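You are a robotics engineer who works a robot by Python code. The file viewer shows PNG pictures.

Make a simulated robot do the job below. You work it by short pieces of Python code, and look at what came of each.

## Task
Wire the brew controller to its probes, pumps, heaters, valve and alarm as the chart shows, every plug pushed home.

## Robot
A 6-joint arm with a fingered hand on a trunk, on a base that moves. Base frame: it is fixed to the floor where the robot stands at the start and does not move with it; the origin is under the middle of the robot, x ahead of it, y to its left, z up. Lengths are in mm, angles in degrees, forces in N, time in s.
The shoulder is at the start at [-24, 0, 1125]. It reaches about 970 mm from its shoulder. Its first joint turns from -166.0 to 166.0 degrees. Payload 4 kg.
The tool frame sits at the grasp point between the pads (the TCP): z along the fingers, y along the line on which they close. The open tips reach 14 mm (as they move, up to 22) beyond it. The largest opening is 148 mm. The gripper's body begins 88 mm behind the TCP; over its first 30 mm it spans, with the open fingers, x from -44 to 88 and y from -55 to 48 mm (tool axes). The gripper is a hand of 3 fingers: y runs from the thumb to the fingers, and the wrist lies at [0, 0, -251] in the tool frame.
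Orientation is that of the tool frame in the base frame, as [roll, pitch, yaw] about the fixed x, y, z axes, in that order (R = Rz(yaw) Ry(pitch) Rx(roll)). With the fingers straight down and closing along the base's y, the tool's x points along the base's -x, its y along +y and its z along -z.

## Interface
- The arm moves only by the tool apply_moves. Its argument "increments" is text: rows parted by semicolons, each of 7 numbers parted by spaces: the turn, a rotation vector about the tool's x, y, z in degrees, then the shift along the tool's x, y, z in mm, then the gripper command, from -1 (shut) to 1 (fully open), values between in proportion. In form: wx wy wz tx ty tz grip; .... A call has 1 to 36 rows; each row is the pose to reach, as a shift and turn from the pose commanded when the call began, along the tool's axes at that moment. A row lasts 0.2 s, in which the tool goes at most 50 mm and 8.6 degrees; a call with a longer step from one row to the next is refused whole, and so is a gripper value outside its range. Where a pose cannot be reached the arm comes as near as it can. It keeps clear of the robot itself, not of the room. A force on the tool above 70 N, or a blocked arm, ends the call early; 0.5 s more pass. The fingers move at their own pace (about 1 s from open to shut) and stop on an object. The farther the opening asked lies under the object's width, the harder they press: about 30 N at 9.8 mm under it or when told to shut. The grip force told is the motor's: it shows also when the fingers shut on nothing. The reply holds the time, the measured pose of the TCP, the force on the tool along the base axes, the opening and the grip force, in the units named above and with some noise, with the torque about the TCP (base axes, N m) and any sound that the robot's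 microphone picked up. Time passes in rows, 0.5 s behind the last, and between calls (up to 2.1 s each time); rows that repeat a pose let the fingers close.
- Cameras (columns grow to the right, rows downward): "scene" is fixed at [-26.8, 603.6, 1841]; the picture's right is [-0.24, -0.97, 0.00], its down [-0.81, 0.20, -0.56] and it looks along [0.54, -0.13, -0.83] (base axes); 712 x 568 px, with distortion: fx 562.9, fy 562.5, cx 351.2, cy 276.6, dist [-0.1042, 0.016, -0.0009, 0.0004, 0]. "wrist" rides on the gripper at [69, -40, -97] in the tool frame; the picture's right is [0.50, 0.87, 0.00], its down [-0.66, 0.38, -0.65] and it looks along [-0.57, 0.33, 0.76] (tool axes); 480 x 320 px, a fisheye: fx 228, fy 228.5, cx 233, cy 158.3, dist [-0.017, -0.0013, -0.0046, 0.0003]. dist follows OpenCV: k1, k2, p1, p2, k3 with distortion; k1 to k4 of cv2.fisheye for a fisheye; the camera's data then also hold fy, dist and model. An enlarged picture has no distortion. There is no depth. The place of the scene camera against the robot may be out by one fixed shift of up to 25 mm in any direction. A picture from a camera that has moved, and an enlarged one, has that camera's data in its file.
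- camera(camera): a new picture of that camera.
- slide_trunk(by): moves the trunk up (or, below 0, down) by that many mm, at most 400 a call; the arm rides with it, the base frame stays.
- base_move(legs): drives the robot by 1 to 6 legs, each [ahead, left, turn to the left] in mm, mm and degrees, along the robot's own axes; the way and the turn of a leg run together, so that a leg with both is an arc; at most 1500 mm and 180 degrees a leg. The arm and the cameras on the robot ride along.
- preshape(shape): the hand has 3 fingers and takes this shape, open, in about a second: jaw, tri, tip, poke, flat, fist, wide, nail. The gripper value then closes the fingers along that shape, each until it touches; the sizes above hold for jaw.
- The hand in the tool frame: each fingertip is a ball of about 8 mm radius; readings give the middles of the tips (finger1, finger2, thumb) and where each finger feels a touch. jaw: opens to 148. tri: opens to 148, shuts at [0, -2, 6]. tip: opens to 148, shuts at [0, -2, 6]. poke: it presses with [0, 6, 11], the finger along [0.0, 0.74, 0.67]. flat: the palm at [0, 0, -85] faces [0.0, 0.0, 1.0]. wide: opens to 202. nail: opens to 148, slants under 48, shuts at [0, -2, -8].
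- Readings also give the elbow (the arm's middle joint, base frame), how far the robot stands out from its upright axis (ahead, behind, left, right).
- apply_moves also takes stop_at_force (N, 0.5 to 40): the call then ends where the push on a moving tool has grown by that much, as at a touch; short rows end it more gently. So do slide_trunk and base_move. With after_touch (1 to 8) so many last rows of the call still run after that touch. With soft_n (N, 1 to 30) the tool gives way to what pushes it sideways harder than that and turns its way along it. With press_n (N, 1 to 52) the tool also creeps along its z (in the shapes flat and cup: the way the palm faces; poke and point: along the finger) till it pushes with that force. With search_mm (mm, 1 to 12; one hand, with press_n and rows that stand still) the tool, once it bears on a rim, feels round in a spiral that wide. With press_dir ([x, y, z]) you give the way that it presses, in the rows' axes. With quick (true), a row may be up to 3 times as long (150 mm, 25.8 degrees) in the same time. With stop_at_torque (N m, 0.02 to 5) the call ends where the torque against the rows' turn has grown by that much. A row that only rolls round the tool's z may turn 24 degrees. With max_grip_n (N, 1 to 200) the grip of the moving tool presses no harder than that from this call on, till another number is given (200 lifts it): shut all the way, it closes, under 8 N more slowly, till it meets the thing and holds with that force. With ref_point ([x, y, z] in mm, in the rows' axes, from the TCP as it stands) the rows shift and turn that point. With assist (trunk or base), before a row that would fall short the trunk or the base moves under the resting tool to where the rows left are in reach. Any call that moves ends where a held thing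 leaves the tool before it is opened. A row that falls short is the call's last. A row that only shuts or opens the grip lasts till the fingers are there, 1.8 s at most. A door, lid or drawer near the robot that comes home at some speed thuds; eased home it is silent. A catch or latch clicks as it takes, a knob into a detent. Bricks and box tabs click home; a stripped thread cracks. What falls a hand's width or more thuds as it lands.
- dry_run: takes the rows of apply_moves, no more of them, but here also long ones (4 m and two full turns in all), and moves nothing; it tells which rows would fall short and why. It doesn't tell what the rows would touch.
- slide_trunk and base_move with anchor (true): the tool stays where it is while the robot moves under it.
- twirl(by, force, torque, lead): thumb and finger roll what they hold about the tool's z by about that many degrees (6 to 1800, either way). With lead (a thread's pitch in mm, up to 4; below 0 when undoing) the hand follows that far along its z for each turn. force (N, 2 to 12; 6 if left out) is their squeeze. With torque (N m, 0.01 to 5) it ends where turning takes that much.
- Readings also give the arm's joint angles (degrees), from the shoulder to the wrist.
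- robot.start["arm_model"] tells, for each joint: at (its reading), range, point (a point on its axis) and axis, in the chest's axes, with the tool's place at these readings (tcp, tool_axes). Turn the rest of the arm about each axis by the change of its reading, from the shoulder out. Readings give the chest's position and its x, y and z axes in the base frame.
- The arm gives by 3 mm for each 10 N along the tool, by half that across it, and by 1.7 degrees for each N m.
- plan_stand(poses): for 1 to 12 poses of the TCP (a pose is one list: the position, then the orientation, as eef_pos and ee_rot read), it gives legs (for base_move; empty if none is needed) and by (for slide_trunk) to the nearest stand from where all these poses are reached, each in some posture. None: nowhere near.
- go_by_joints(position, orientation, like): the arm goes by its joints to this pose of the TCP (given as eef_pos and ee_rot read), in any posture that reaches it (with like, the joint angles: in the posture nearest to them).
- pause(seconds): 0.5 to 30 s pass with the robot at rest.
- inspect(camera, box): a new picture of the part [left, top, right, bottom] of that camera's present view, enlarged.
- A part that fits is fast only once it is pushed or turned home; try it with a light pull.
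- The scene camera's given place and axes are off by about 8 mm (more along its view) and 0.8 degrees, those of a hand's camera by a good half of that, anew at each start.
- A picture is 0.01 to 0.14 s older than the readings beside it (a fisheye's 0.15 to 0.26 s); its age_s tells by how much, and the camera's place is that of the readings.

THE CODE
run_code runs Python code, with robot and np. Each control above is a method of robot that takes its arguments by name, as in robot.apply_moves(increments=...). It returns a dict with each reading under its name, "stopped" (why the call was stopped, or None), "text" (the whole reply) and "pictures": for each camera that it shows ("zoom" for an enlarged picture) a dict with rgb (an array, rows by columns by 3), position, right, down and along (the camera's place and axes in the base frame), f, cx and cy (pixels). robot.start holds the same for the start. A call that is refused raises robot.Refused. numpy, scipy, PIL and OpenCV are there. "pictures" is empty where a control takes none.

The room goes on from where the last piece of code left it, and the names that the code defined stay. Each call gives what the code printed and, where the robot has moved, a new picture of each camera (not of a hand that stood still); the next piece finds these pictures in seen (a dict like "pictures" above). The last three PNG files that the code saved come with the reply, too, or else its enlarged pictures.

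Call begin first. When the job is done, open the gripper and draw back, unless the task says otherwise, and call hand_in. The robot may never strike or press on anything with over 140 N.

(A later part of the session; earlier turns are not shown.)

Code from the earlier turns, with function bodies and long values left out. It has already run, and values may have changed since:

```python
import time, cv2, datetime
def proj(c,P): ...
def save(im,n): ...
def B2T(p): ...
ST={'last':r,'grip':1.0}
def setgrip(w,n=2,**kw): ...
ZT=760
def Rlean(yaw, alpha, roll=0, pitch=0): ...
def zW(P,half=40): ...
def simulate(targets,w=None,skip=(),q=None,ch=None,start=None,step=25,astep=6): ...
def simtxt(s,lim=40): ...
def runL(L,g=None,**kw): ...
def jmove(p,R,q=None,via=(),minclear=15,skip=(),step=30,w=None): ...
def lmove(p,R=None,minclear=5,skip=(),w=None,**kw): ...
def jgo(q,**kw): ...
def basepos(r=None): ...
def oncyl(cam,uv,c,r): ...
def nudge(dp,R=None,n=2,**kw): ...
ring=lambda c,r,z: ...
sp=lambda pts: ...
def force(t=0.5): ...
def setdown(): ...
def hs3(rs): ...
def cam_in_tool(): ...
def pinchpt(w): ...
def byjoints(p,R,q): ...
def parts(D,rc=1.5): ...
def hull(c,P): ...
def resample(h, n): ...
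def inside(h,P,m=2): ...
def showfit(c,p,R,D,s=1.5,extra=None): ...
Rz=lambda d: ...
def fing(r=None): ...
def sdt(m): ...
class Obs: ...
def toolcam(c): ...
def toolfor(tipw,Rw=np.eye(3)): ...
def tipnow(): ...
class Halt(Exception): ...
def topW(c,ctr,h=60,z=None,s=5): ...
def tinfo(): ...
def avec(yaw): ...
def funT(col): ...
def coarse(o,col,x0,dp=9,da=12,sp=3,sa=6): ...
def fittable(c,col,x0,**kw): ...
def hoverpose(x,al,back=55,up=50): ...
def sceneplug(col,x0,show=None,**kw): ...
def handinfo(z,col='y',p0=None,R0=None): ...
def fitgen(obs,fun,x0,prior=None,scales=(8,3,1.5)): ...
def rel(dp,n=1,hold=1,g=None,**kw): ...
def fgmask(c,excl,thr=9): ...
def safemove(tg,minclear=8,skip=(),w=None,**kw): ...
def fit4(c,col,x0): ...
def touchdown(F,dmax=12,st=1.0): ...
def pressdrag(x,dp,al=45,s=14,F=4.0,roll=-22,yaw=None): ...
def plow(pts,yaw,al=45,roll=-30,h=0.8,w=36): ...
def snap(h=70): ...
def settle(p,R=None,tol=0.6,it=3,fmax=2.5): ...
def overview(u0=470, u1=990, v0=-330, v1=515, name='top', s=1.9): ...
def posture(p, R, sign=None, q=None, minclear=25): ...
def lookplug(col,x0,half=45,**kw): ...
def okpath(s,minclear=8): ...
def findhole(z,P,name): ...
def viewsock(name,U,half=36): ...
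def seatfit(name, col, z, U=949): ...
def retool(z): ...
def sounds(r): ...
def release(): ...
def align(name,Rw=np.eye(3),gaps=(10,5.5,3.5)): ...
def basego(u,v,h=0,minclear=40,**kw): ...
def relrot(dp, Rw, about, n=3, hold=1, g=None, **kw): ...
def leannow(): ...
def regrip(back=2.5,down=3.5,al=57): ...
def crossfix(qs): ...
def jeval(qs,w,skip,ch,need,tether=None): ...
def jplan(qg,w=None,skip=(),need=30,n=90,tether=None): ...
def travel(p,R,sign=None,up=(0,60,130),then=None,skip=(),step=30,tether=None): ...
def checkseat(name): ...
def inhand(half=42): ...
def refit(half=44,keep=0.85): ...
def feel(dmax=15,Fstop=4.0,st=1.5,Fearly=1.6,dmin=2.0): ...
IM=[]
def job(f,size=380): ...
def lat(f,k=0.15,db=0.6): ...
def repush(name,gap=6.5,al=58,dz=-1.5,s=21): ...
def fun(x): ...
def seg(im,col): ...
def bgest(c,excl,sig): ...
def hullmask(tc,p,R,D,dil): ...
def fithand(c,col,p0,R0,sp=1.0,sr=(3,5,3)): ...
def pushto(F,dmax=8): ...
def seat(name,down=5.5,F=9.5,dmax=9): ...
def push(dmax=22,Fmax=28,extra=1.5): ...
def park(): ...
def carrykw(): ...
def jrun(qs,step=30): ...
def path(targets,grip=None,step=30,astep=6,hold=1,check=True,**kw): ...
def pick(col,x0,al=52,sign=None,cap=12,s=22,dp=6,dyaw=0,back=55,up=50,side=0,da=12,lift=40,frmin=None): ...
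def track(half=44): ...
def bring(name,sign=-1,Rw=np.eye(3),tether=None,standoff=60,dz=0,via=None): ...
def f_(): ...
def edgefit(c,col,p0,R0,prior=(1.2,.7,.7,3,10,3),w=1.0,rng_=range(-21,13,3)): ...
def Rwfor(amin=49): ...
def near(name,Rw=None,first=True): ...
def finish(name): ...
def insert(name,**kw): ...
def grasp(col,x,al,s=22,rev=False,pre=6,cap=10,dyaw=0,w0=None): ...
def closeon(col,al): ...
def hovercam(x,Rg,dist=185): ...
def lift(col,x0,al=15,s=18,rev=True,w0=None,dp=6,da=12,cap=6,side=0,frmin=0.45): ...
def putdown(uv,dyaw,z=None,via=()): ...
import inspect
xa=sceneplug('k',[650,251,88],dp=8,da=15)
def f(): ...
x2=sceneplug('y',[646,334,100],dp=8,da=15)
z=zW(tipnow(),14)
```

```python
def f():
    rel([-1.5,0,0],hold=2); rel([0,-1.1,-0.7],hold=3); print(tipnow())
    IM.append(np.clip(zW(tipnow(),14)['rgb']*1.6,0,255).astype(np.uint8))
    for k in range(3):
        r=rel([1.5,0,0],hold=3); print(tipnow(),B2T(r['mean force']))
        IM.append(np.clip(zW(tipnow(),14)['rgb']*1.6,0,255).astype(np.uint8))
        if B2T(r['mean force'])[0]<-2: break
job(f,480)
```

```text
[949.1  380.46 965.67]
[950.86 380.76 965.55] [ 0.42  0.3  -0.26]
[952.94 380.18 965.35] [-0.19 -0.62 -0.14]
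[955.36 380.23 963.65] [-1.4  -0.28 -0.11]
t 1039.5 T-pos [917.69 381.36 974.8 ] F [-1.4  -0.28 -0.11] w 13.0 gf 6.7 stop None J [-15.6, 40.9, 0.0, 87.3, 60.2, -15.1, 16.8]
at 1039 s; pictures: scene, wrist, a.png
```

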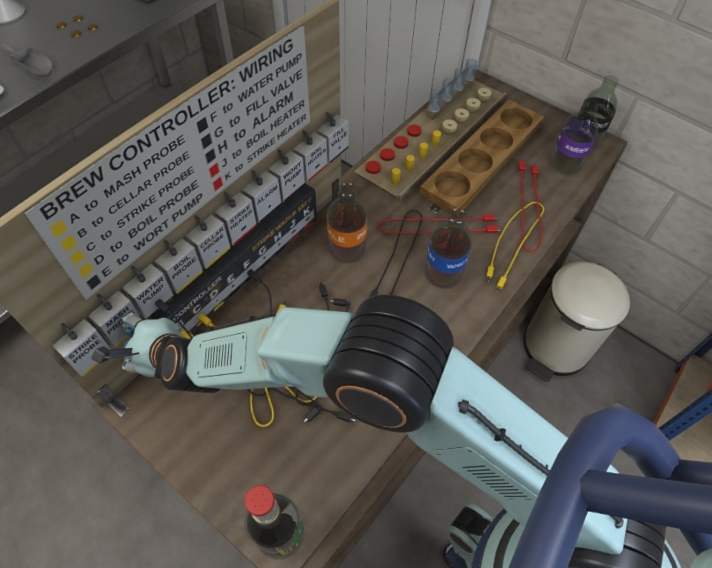

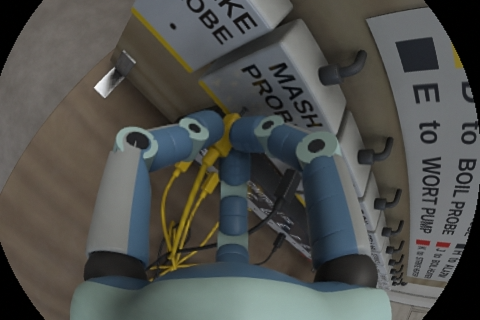

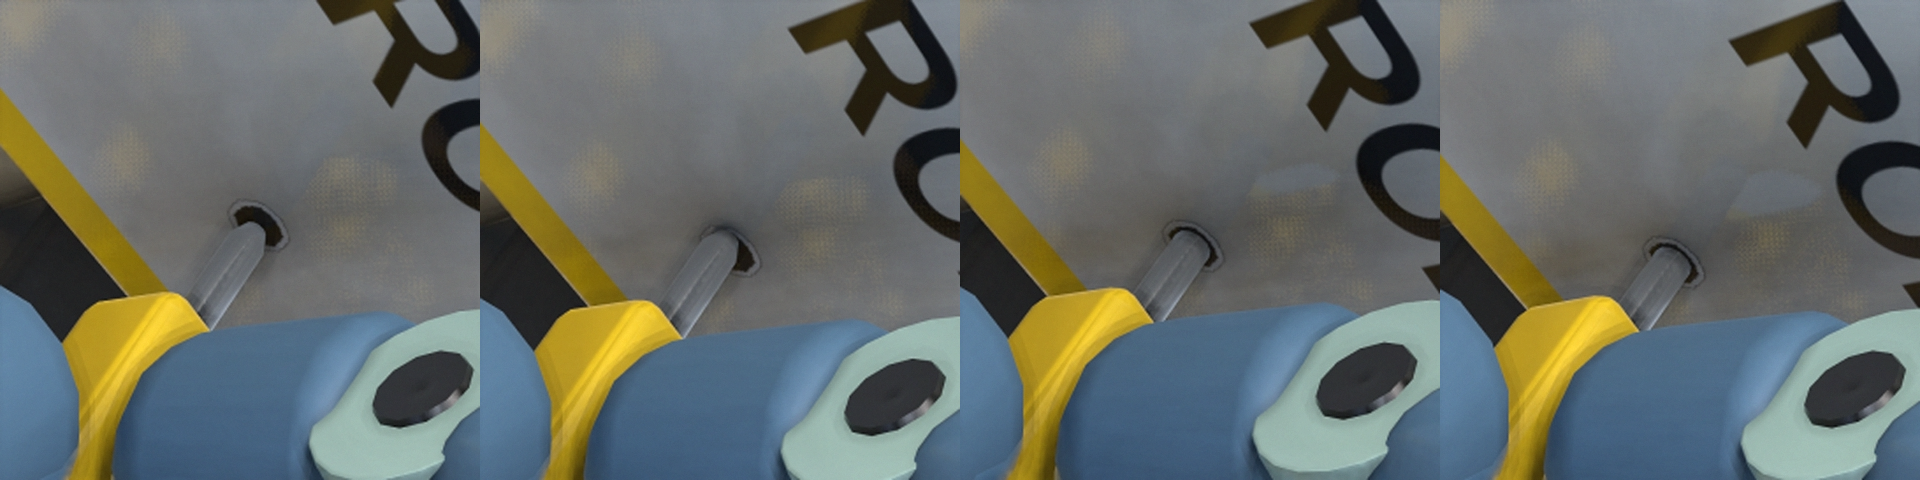

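```python
job(lambda: seat('MASH PROBE'),480)
```

```text
pushto 1.5: -2.6 0.3 -0.1  | 3.0: -2.8 0.1 0.6  | 4.5: -2.9 0.3 1.1  | 6.0: -3.3 -0.2 1.3  | 7.5: -4.5 -0.6 1.2  | 9.0: -6.9 -0.4 1.2 
   z 973.1 F [ 1.24 -0.79  3.7 ] tipz [978.9 966.8 967.1] r [ 7.3 11.4 12.9] w 20.6 gf 30.6 [(0, [7.0, -0.1, -6.8], np.float64(972.0)), (1, [-0.2, 4.3, -0.6], np.float64(966.1)), (2, [-0.2, -3.9, 0.8], np.float64(967.8))]
   push 3: -4.3 -1.9 5  | 6: -8.8 -1 4.8  | 9: -12.1 -1.5 4.9  | 11: -10.1 -1.7 4.8 snap | 12.5: -12.5 -1.8 4.6 
t 1063.2 T-pos [ 871.59  380.32 1015.6 ] F [-0.14 -0.38  0.15] w 24.8 gf 0.1 stop None J [-17.2, 32.0, 0.0, 100.2, 44.8, -21.6, 33.0]
at 1063 s; pictures: scene, wrist, a.png
```

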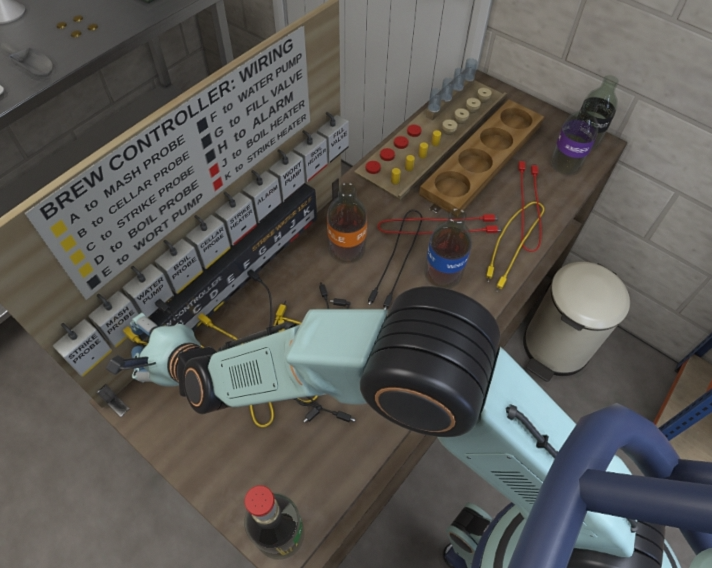

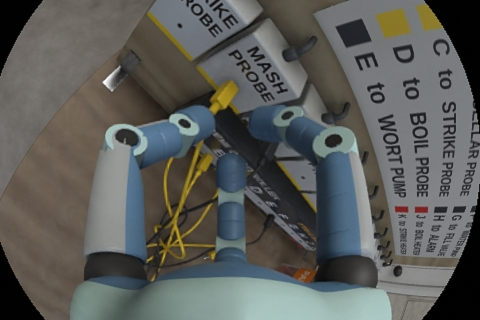

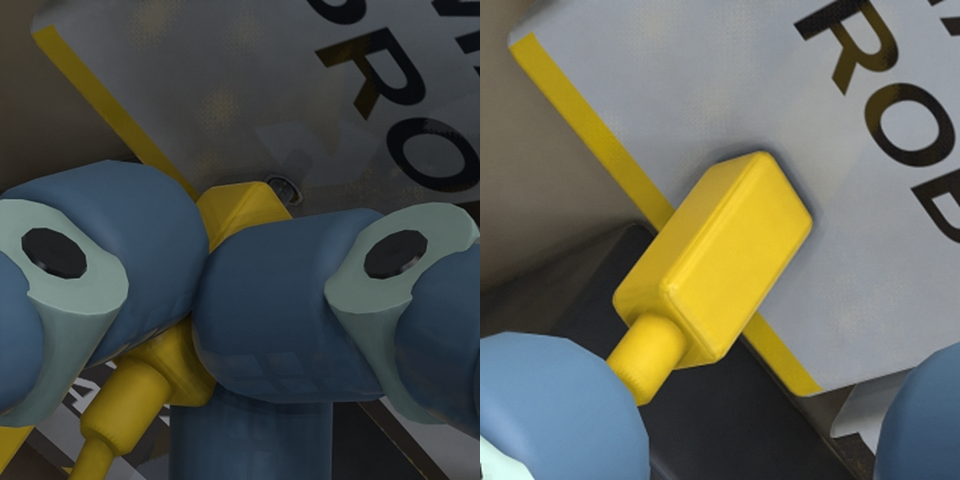

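```python
def f():
    park(); basego(188,40); overview(v0=-330,v1=400,s=2.1)
job(f)
```

```text
base [186.2   41.71   0.3 ] None
t 1070.2 T-pos [ 639.91 -336.57 1131.6 ] F [0.5 0.5 0.8] w 24.3 gf 0.1 stop None J [50.6, 10.9, 0.0, 119.4, -66.9, -31.9, 112.6]
at 1070 s; pictures: scene, wrist, top.png
```

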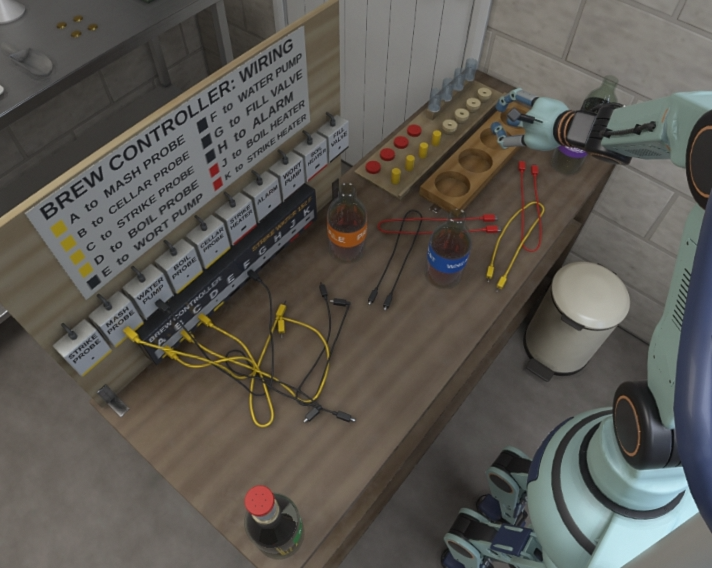

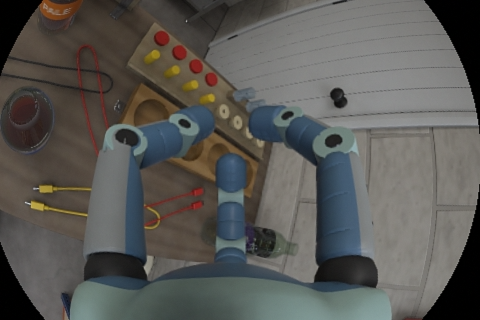

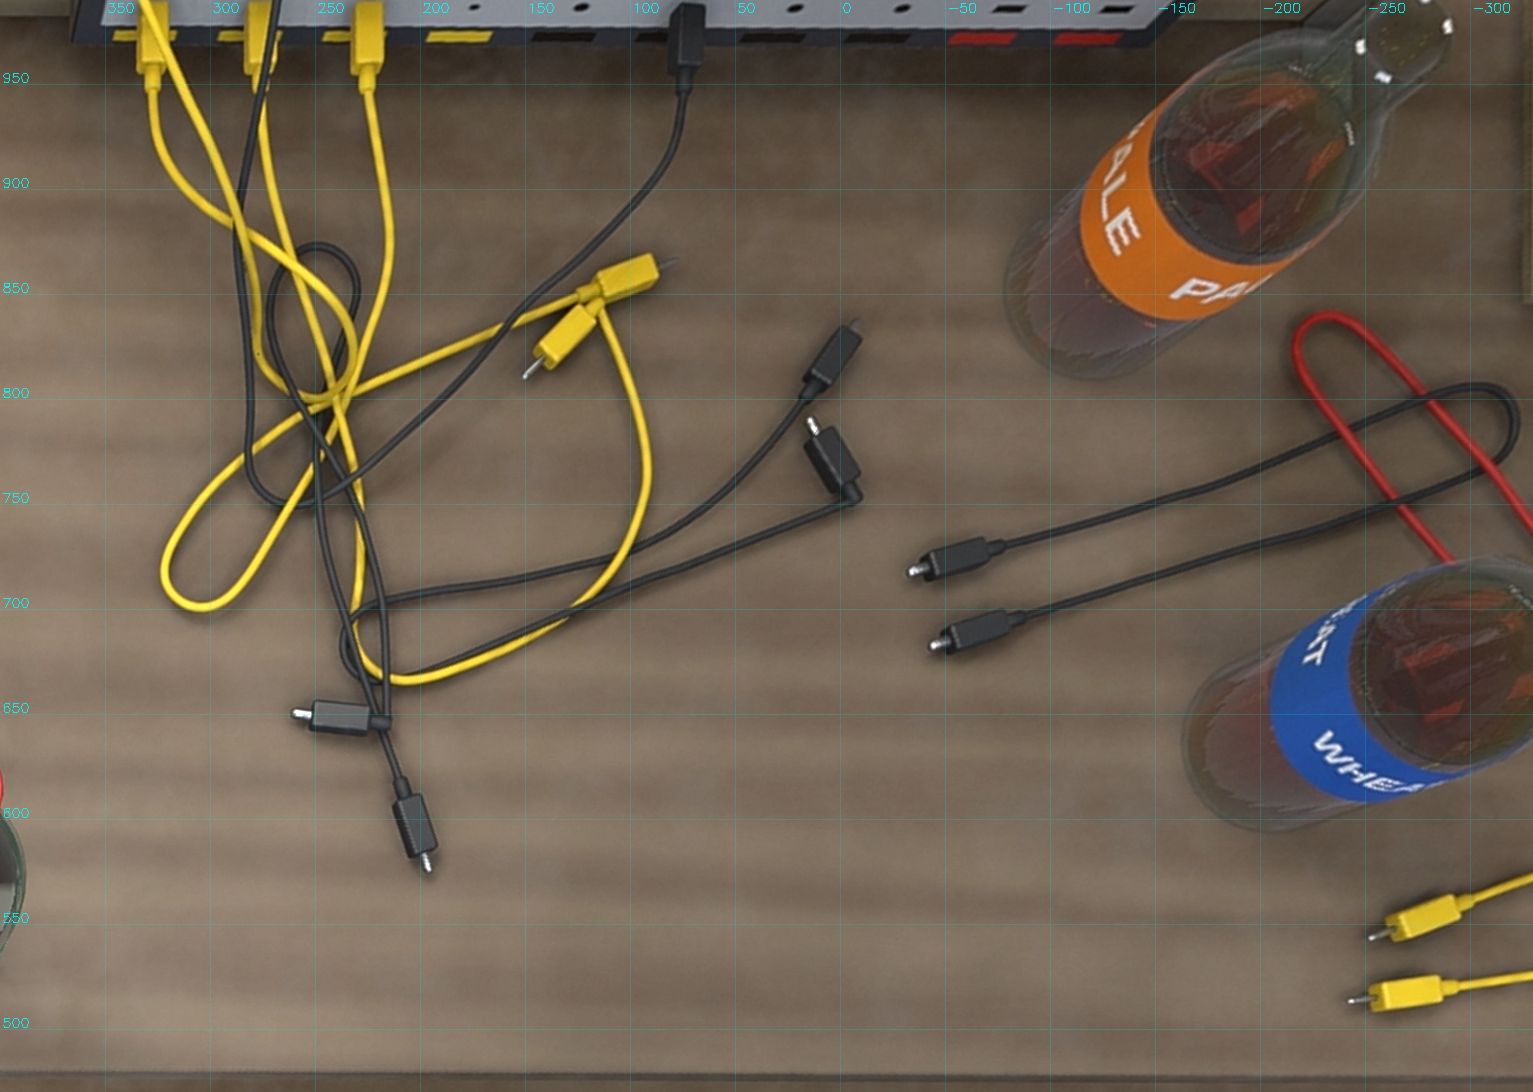

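```python
x3=sceneplug('k',[783,10,27],dp=8,da=15)
job(lambda:(pick('k',x3,sign=None,s=22.5), insert('H')))
```

```text
scene fit [782.99  11.06  29.75] 1.53 0.73 121
wrist fit [782.91  11.55  29.56] 0.82 0.92 115
   z 780.4 F [-0.19  0.97  7.92] tipz [793.3 768.  768.7] r [20.6 20.3 20.5] w 24.9 gf 0.0 [(2, [4.8, 0.8, -8.4], np.float64(760.3))]
   z 776.7 F [-1.55  1.86  5.57] tipz [780.4 768.9 769.9] r [ 6.4 14.2 11.4] w 13.3 gf 5.9 [(1, [-3.1, 3.3, 0.4], np.float64(769.3)), (2, [2.9, -2.4, -3.5], np.float64(766.4))]
hand fit [ 1.7 -0.2  2.   0.8  6.5  4.8] 1.78 0.52 48 fingers [[-20.1, 2.6, 13.7], [-21.6, -10.8, 4.1], [-21.6, 12.6, 1.4]] tip px [-10. -20.] taken
cable force [ 0.18 -0.16 -0.23]
track [ 0.2 -0.   0.1 -4.2  2.4 -0.9] 0.53 0.8 taken
lean in hand 61, nose up 0
J [  3.4  55.3   0.   94.   -2.4 -38.   66.3]
hole [949.    -0.78 827.54] size [6.88 6.75] tip [938.46   2.63 829.29] tip-hole [-10.54   3.42   1.75]
hole [949.    -1.31 825.73] size [6.88 6.88] tip [942.55  -0.59 827.19] tip-hole [-6.45  0.72  1.46]
hole [949.    -2.08 825.35] size [6.88 6.88] tip [944.2   -1.72 825.59] tip-hole [-4.8   0.36  0.24]
   feel -2.7: -0.0 0.5 -0.3 | -1.2: 0.5 0.5 0.0 | 0.3: -0.8 0.3 0.3 | 1.8: -2.3 0.8 1.0 | 3.3: -3.7 0.6 1.5 | 4.8: -4.8 0.5 1.3
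   pushto 1.5: -6.5 0.9 1.5  | 3.0: -8.9 -0.3 2.1  | 4.5: -10.3 0.3 2.4 
   z 833.9 F [ 1.53 -0.35  4.03] tipz [841.6 826.6 827.6] r [11.1 12.2 13.1] w 18.4 gf 30.1 [(0, [3.9, -0.6, -6.5], np.float64(835.1)), (1, [-0.1, 4.4, 0.0], np.float64(826.6)), (2, [0.5, -5.0, -0.4], np.float64(827.2))]
   push 3: -4.4 0.4 5.9  | 6: -9.7 0.3 6.4  | 9: -8.9 -0.2 5.2 snap | 10.5: -10.5 -0.1 5.6 
t 1134.2 T-pos [867.5    0.14 878.  ] F [-0.33 -0.07  0.17] w 25.0 gf 0.1 stop None J [4.2, 47.6, 0.0, 104.3, -3.5, -40.4, 66.7]
at 1134 s; pictures: scene, wrist, a.png
```

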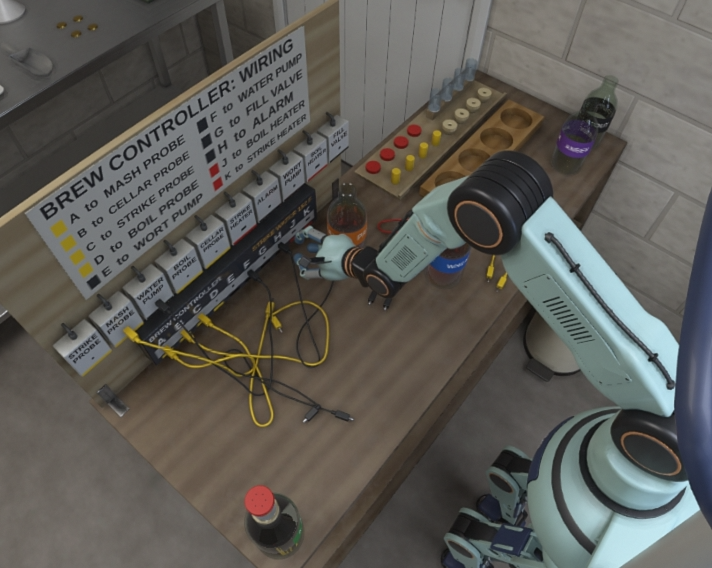

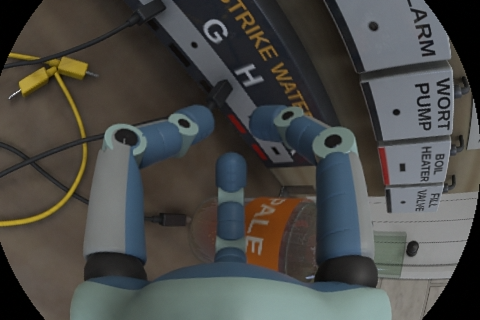

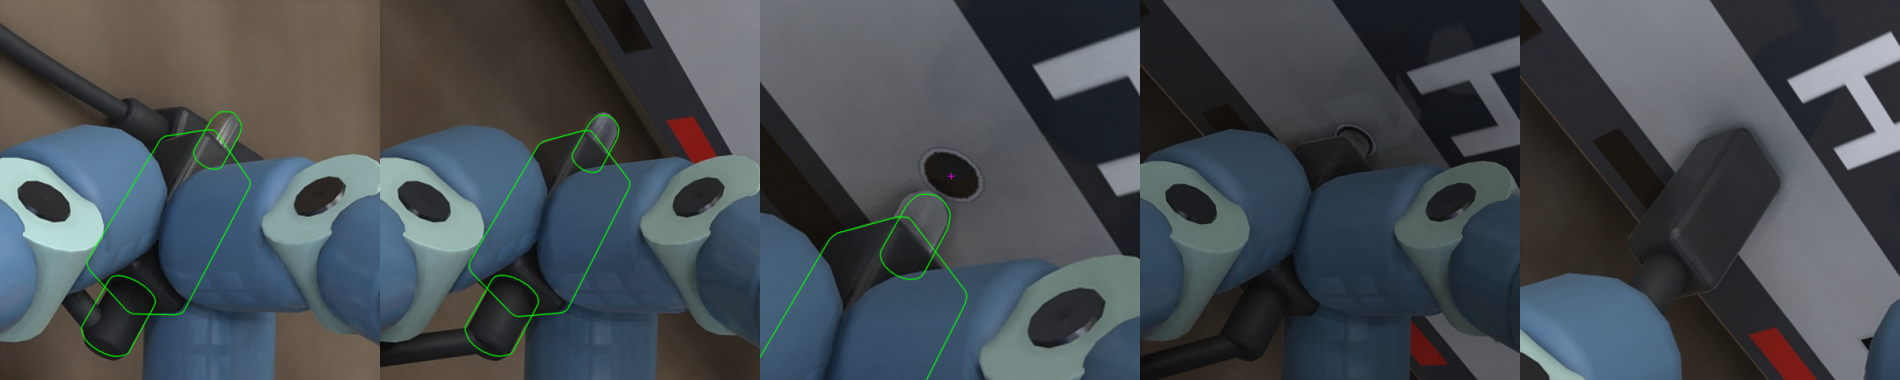

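```python
def f():
    park(); overview(v0=-330,v1=400,s=2.1)
job(f)
```

```text
t 1140.7 T-pos [ 643.93 -337.24 1127.8 ] F [ 0.94 -0.09 -0.7 ] w 25.0 gf 0.0 stop None J [50.0, 11.2, 0.0, 119.3, -65.8, -31.2, 111.8]
at 1141 s; pictures: scene, wrist, top.png
```

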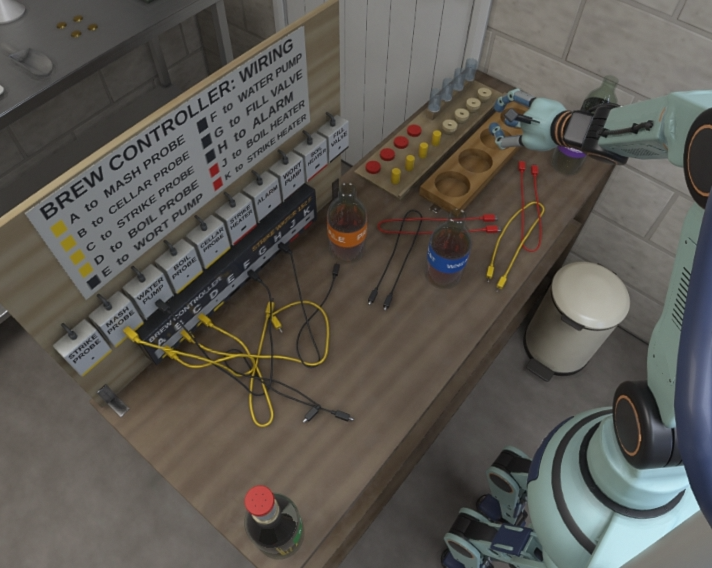

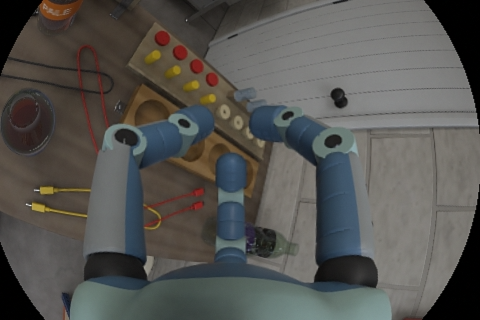

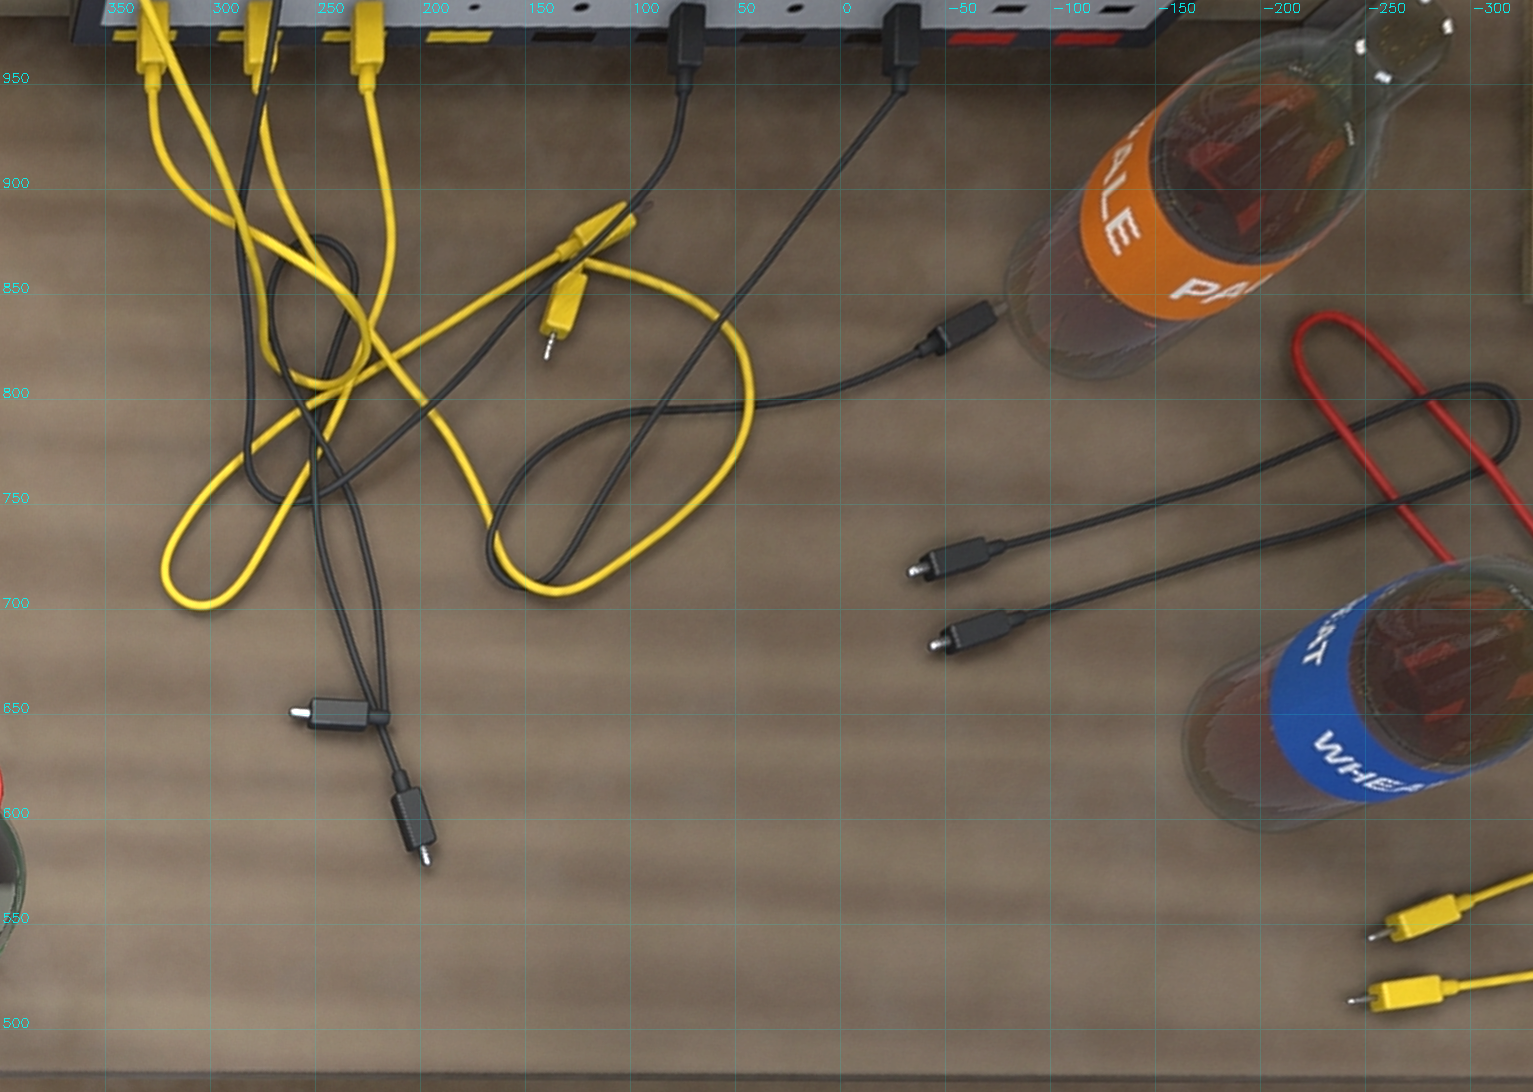

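```python
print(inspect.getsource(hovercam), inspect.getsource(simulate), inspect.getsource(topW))
xy3=sceneplug('y',[830,136,166],dp=8,da=15)
def f():
    Rg=Rlean(xy3[2]+180,25); setgrip(70); ph=hovercam(xy3,Rg); ph[2]=max(ph[2],ZT+80); print(ph)
    travel(ph,Rg,then=[(np.r_[xy3[:2],ZT+16],Rg)]); x,fr,im=lookplug('y',xy3); IM.append(im); ST['x']=x
    ST['z1']=zW([860,125,ZT+10],75); IM.append(np.clip(ST['z1']['rgb']*1.4,0,255).astype(np.uint8))
job(f,700)
```

```text
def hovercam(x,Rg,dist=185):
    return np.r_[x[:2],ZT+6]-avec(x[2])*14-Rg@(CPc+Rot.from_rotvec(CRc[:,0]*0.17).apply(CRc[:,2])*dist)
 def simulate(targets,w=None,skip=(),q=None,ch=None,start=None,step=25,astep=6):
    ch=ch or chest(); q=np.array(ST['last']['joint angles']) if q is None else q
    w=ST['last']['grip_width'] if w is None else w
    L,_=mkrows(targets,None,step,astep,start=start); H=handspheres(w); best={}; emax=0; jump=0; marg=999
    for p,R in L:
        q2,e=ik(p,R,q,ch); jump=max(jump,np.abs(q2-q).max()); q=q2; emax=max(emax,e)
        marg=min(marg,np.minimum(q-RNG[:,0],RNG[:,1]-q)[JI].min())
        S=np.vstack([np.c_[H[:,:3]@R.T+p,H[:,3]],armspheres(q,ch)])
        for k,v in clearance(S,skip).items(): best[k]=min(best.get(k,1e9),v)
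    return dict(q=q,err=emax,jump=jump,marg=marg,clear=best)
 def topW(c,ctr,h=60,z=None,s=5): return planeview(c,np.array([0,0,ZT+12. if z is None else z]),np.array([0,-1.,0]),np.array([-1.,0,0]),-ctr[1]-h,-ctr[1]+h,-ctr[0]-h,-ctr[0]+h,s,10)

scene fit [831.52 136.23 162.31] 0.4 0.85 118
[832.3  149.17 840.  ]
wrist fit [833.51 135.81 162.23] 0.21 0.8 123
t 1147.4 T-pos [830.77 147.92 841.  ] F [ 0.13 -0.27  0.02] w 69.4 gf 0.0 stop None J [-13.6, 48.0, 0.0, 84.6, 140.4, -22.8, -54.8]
at 1147 s; pictures: scene, wrist, a.png
```

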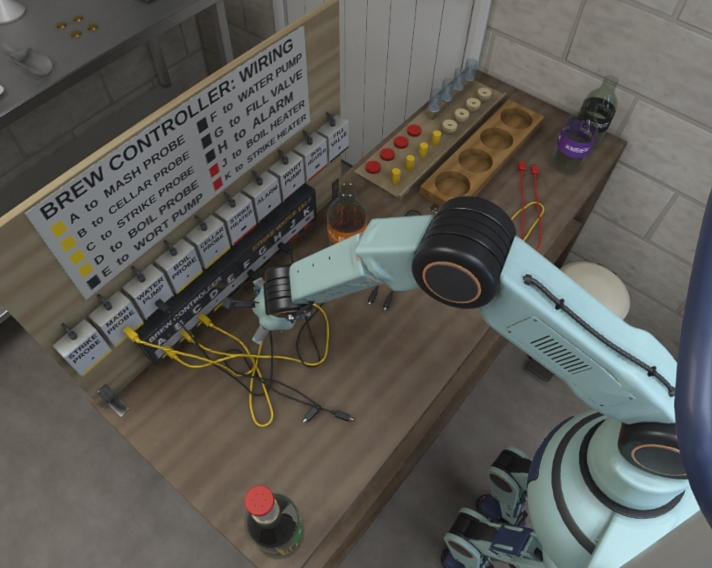

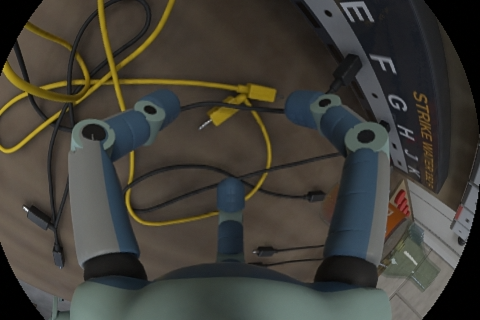

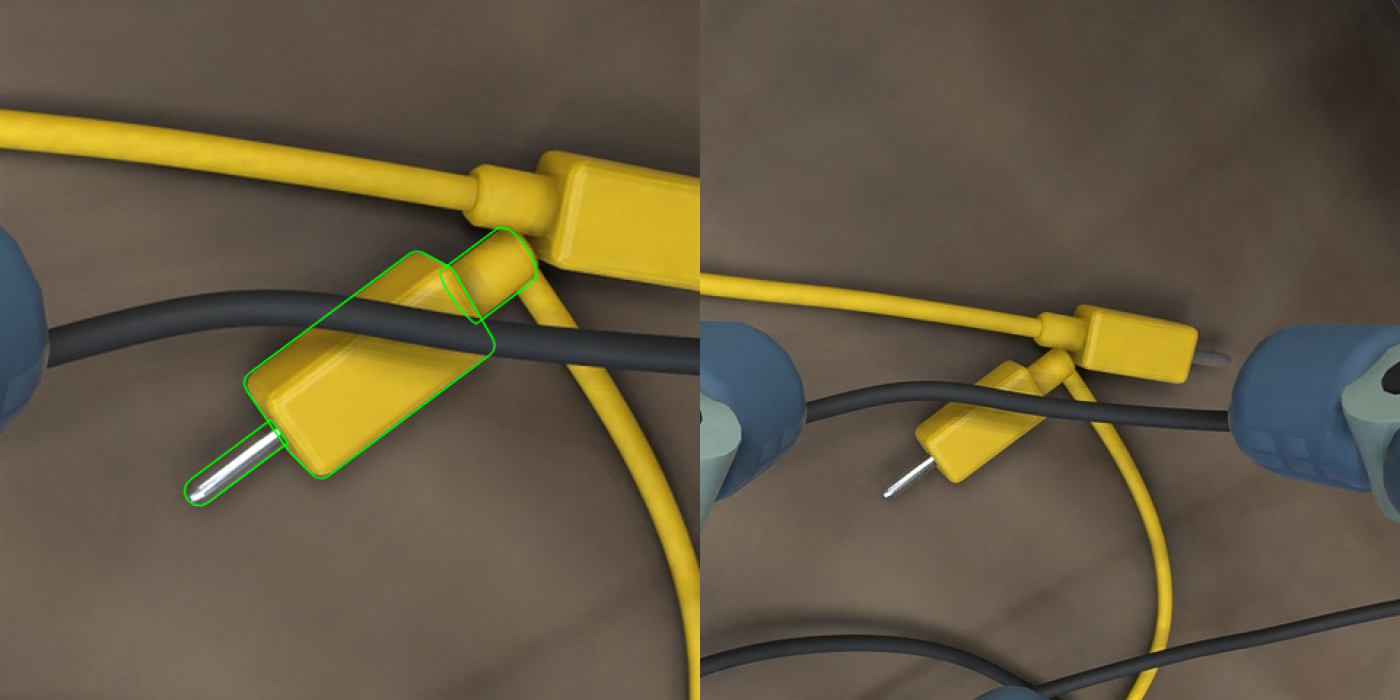

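```python
z=ST['z1']; print(z['rgb'].shape, z['position'])
h,w=z['rgb'].shape[:2]
cur=np.array([(20,440),(105,412),(160,394),(220,386),(280,393),(340,405),(440,414),(530,420),(640,425)],float)*[w/700,h/700]
C=np.array(seen['scene']['position']); Cs=B2T(C); print(Cs)
for ap in [(920,78),(900,92),(885,106),(870,121),(850,143),(835,160),(815,179),(795,197)]:
    P0=np.array([*ap,ZT+6]); hs=np.linspace(-4,80,169); Ps=P0+(Cs-P0)*(hs/(Cs[2]-P0[2]))[:,None]
    uv=proj(z,Ps); d=uv[:,1]-np.interp(uv[:,0],cur[:,0],cur[:,1]); i=np.argmin(abs(d)); print(ap,Ps[i].round(1),uv[i].round(0),round(d[i],1))
xy1,med,fr,n=fittable(z,'y',[886,100,-62],dp=8,da=15); print(xy1,fr)
```

```text
(480, 480, 3) [843.98 216.89 954.4 ]
[ 343.59  496.99 1841.  ]
(920, 78) [886.  102.7 829.5] [445. 291.] -0.4
(900, 92) [876.7 109.  811. ] [369. 289.] 0.3
(885, 106) [868.1 118.2 799.5] [309. 284.] 0.0
(870, 121) [859.2 128.7 788. ] [250. 279.] -0.3
(850, 143) [847.4 144.8 771.5] [169. 267.] 0.2
(835, 160) [832.3 161.9 772. ] [ 96. 275.] 0.2
(815, 179) [810.  182.4 777.5] [ -7. 301.] -0.2
(795, 197) [795.6 196.6 764.5] [-84. 302.] 0.2
[888.8  100.78 -60.89] 0.9026548672566371
at 1147 s; pictures: none, as the robot has not moved
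```

```python
def slidegrasp(col,x,al,s,s0,rev=True,w0=21,pre=4,cap=6,dyaw=0):
    a=avec(x[2]); Rg=Rlean(x[2]+dyaw+(180 if rev else 0),al); setgrip(w0,3,max_grip_n=cap)
    pg=np.r_[x[:2],ZT+9.3]-a*s-Rg@pinchpt(w0); ps=pg+a*(s-s0)
    safemove([(ps+[0,0,60],Rg),(ps+[0,0,20],Rg)],minclear=0); settle(ps+[0,0,8],Rg)
    touchdown(1.5,dmax=14,st=1.3); tinfo(); rel([0,0,1.0],hold=1)
    n=int(np.ceil(abs(s-s0)/8))
    for k in range(n):
        r=rel(-a*(s-s0)/n,n=2,hold=3); f=B2T(r['mean force']); print('   slide',f.round(1))
        if np.hypot(f[0],f[1])>4: IM.append(inhand(60)['rgb']); raise Halt('slide blocked')
    IM.append(inhand(60)['rgb'])
    touchdown(pre,dmax=8,st=1.0); tinfo()
def f():
    slidegrasp('y',ST['x'],30,10,-22)
job(f,700)
```

```text
HALT refused q [-14.  51.   0.  90. 107. -18. -20.] err 0.0 jump 26 marg 48 clear {'table': 21}
t 1149.0 T-pos [830.77 147.92 841.  ] F [ 0.16 -0.09  0.3 ] w 20.5 gf 0.1 stop None J [-13.6, 48.0, 0.0, 84.6, 140.4, -22.8, -54.8]
at 1149 s; pictures: scene, wrist
```

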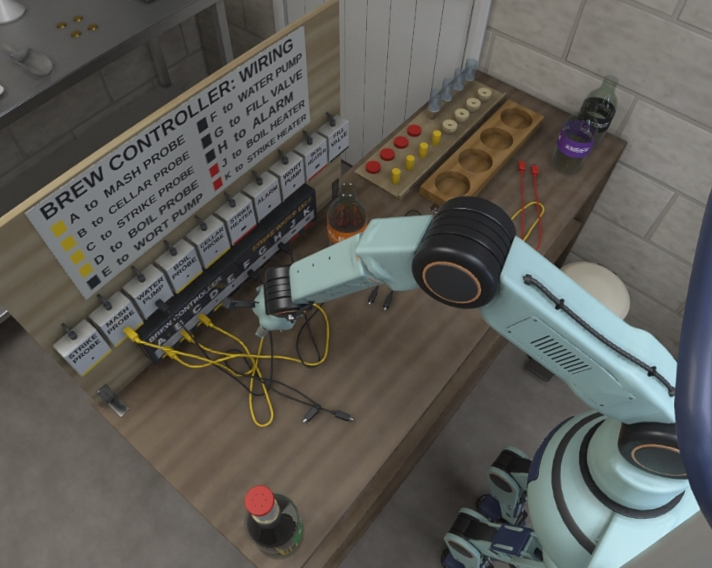

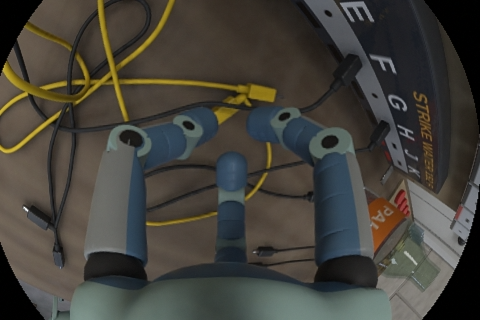

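```python
x=ST['x']; a=avec(x[2])
for al in (15,20,25,30,38,45,50):
    Rg=Rlean(x[2]+180,al); pg=np.r_[x[:2],ZT+9.3]-a*10-Rg@pinchpt(21); ps=pg+a*32
    tg=[(ps+[0,0,60],Rg),(ps+[0,0,10],Rg),(pg+[0,0,8],Rg)]
    s=simulate(tg,step=10,astep=3); 
    s2=simulate([(np.array([760,135,800.]),Rg),(np.array([630,80,800.]),Rz(-50)@Rg)],q=s['q'],start=tg[-1],step=10,astep=3)
    print(al,simtxt(s),'|',simtxt(s2))
```

```text
15 q [-10.  59.   0.  67. 164. -34. -81.] err 5.1 jump 8 marg 0 clear {'table': 9, 'pF': 15} | q [-12.  39.   0. 113. 135. -24.   2.] err 1.9 jump 5 marg 0 clear {'table': 11, 'pF': 24}
20 q [-11.  57.   0.  73. 155. -27. -71.] err 0.2 jump 7 marg 9 clear {'table': 9, 'pF': 21} | q [-15.  40.   0. 114. 125. -27.  14.] err 0.2 jump 6 marg 10 clear {'table': 11, 'pF': 29}
25 q [-12.  56.   0.  78. 140. -21. -55.] err 0.2 jump 3 marg 24 clear {'table': 9, 'pF': 27} | q [-17.  41.   0. 114. 118. -31.  23.] err 0.2 jump 5 marg 27 clear {'table': 11, 'pF': 37}
30 q [-12.  55.   0.  83. 117. -18. -32.] err 0.2 jump 14 marg 35 clear {'table': 9, 'pF': 34} | q [-20.  43.   0. 113. 112. -36.  30.] err 0.2 jump 5 marg 34 clear {'table': 11}
38 q [-14.  55.   0.  88.  79. -21.   7.] err 0.1 jump 14 marg 34 clear {'table': 9} | q [-23.  46.   0. 112. 107. -43.  38.] err 0.2 jump 4 marg 35 clear {'table': 11}
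45 q [-15.  56.   0.  92.  60. -28.  27.] err 0.1 jump 14 marg 35 clear {'table': 9} | q [-26.  49.   0. 111. 105. -50.  43.] err 0.1 jump 4 marg 35 clear {'table': 11}
50 q [-16.  57.   0.  94.  52. -35.  35.] err 0.1 jump 14 marg 35 clear {'table': 9} | q [-28.  52.   0. 109. 104. -56.  45.] err 0.1 jump 4 marg 35 clear {'table': 11}
at 1149 s; pictures: none, as the robot has not moved
```

```python
def finemove(tg,minclear=0,step=10,astep=3,skip=()):
    s=simulate(tg,skip=skip,step=step,astep=astep); bad={k:round(float(v)) for k,v in s['clear'].items() if v<minclear}
    if bad or s['err']>3 or s['jump']>22 or s['marg']<3: raise Halt('refused '+simtxt(s))
    return path(tg,step=step,astep=astep)
def slidegrasp(col,x,al,s,s0,rev=True,w0=21,pre=4,cap=6,dyaw=0,hi=50):
    a=avec(x[2]); Rg=Rlean(x[2]+dyaw+(180 if rev else 0),al); setgrip(w0,3,max_grip_n=cap)
    pg=np.r_[x[:2],ZT+9.3]-a*s-Rg@pinchpt(w0); ps=pg+a*(s-s0)
    finemove([(ps+[0,0,hi],Rg),(ps+[0,0,20],Rg)]); settle(ps+[0,0,8],Rg)
    touchdown(1.5,dmax=14,st=1.3); tinfo(); rel([0,0,1.0],hold=1)
    n=int(np.ceil(abs(s-s0)/8))
    for k in range(n):
        r=rel(-a*(s-s0)/n,n=2,hold=3); f=B2T(r['mean force']); print('   slide',f.round(1))
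        if np.hypot(f[0],f[1])>4: IM.append(inhand(60)['rgb']); raise Halt('slide blocked')
    IM.append(inhand(60)['rgb'])
    touchdown(pre,dmax=8,st=1.0); tinfo()
job(lambda: slidegrasp('y',ST['x'],38,11,-22),700)
```

```text
z 780.7 F [0.65 0.49 2.46] tipz [787.1 771.  770.6] r [18.3 18.9 17.9] w 21.5 gf 0.1 [(2, [-0.1, -2.7, -10.0], np.float64(760.6))]
   slide [-0.   0.9  2.8]
   slide [-0.  -0.1  0.3]
   slide [-0.3 -0.1  1.6]
   slide [-0.7 -0.1  0.9]
   slide [-1.   0.7  2.2]
   z 780.5 F [-0.63  0.98  4.92] tipz [787.8 770.9 771.4] r [18.  18.9 17.9] w 21.0 gf 0.2 [(2, [1.3, -2.4, -11.6], np.float64(759.8))]
t 1169.2 T-pos [847.13 131.6  780.5 ] F [-0.63  0.98  4.92] w 21.0 gf 0.2 stop None J [-13.8, 55.9, 0.0, 87.6, 76.2, -21.2, 9.4]
at 1169 s; pictures: scene, wrist, a.png
```

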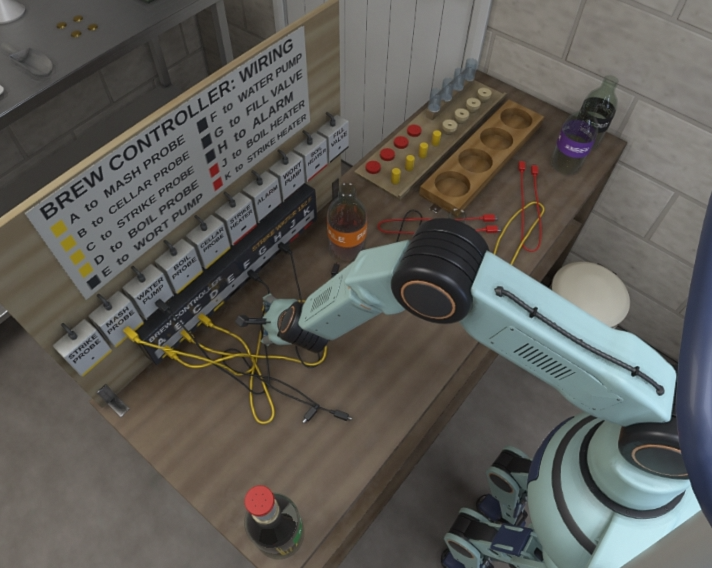

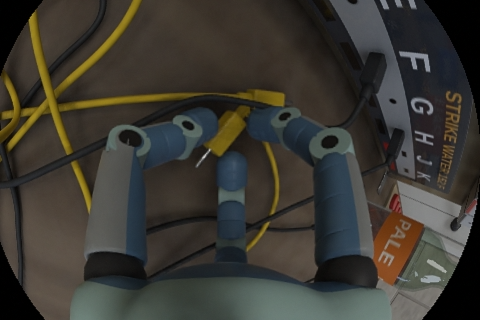

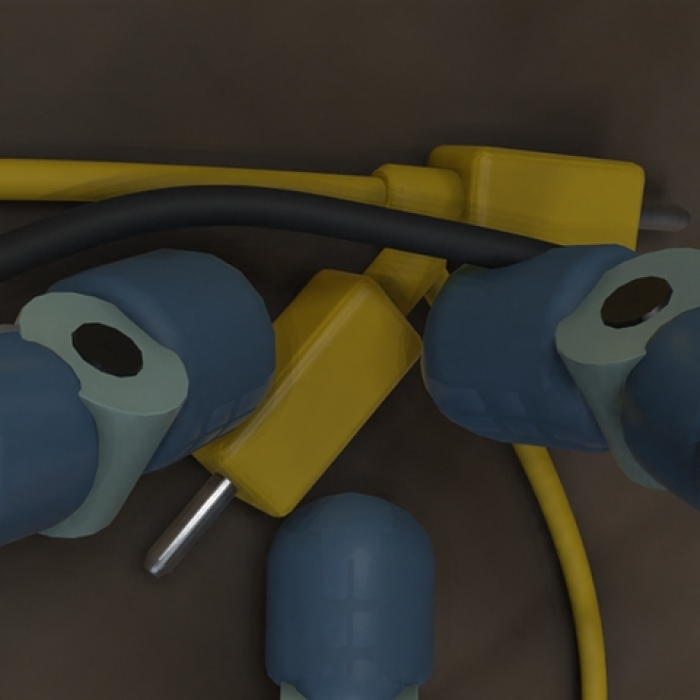

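```python
def f():
    rel(-avec(162)*2,hold=2); closeon('y',38); rel([0,0,6],n=2,hold=2); IM.append(inhand(60)['rgb'])
    if ST['last']['grip_width']<8: raise Halt('not held')
    rel([-30,0,8],n=4,hold=2); print(force()); rel([-25,-5,12],n=4,hold=2); print(force()); IM.append(inhand(90)['rgb'])
job(f,700)
```

```text
z 778.0 F [-1.06  0.84  3.38] tipz [781.1 771.4 769.7] r [ 8.7 13.1 13.5] w 13.0 gf 5.9 [(0, [3.9, -0.1, -8.6], np.float64(772.5)), (1, [-0.3, 4.2, -1.5], np.float64(769.9)), (2, [0.0, -5.3, -2.4], np.float64(767.3))]
[-0.02 -0.15 -0.4 ]
[ 0.31  0.37 -0.12]
t 1178.7 T-pos [794.58 126.54 801.9 ] F [ 0.31  0.37 -0.12] w 12.8 gf 3.2 stop None J [-14.8, 48.8, 0.0, 101.1, 63.4, -23.9, 24.1]
at 1179 s; pictures: scene, wrist, a.png
```

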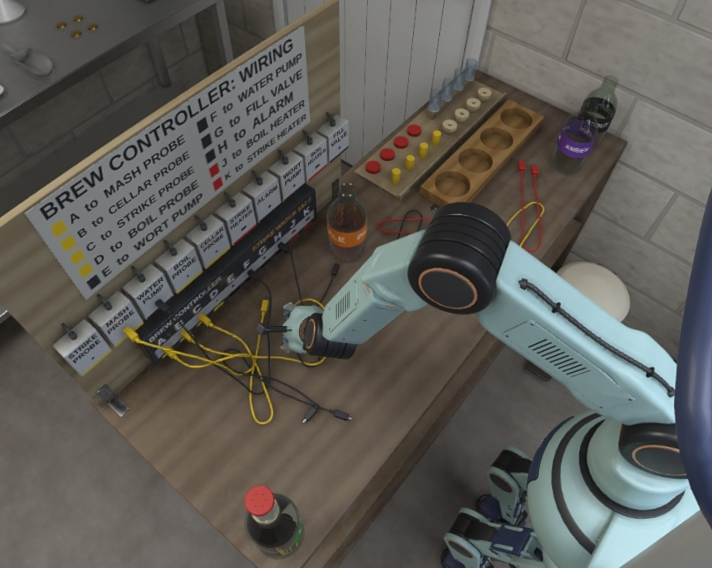

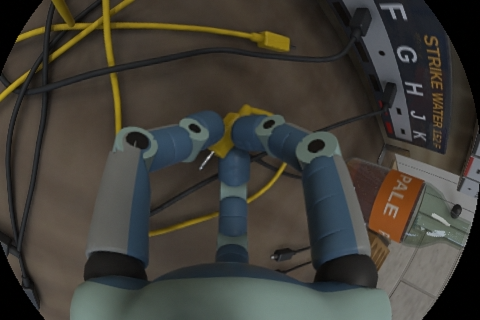

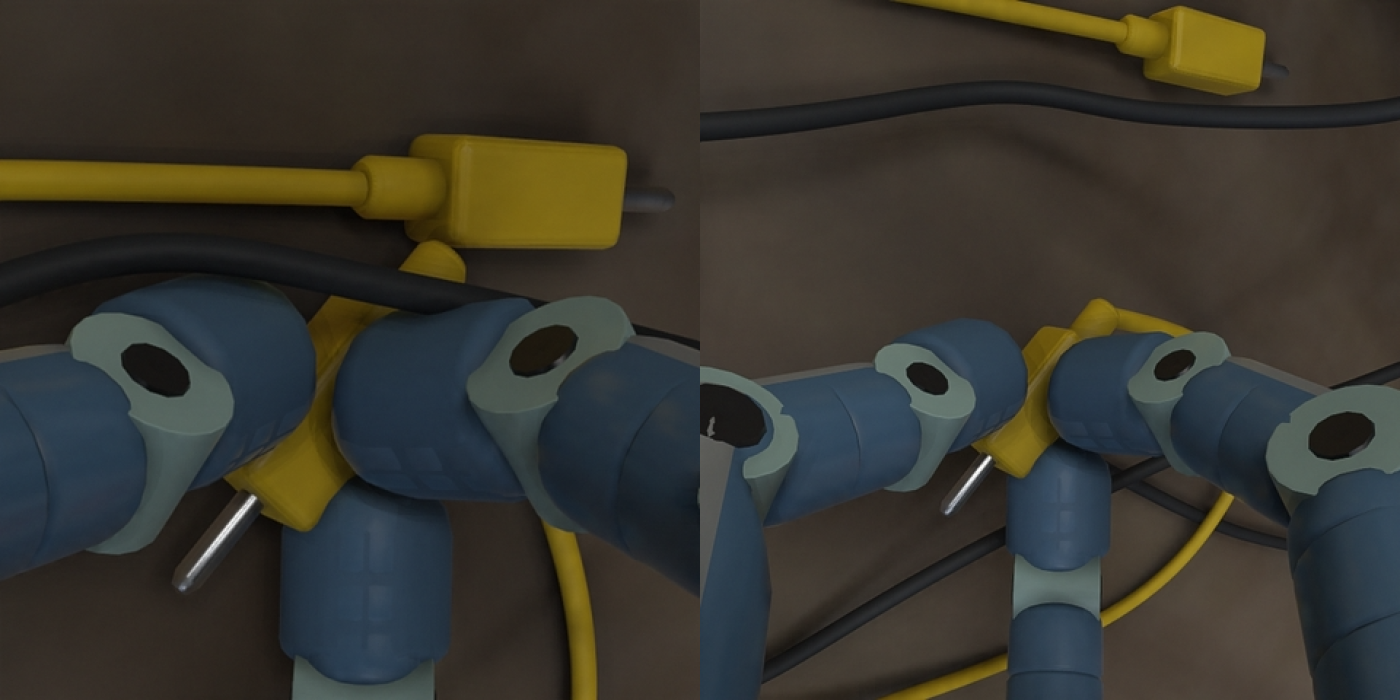

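```python
def f():
    putdown([630,85],-55,z=797,via=[[735,120,800],[680,100,800]]); park(); overview(v0=-330,v1=400,s=2.1)
job(f,500)
```

```text
t 1202.2 T-pos [ 640.01 -336.77 1130.3 ] F [ 0.42  0.56 -0.7 ] w 69.4 gf 0.0 stop None J [50.5, 10.9, 0.0, 119.6, -66.2, -31.7, 112.1]
at 1202 s; pictures: scene, wrist, top.png, a.png
```

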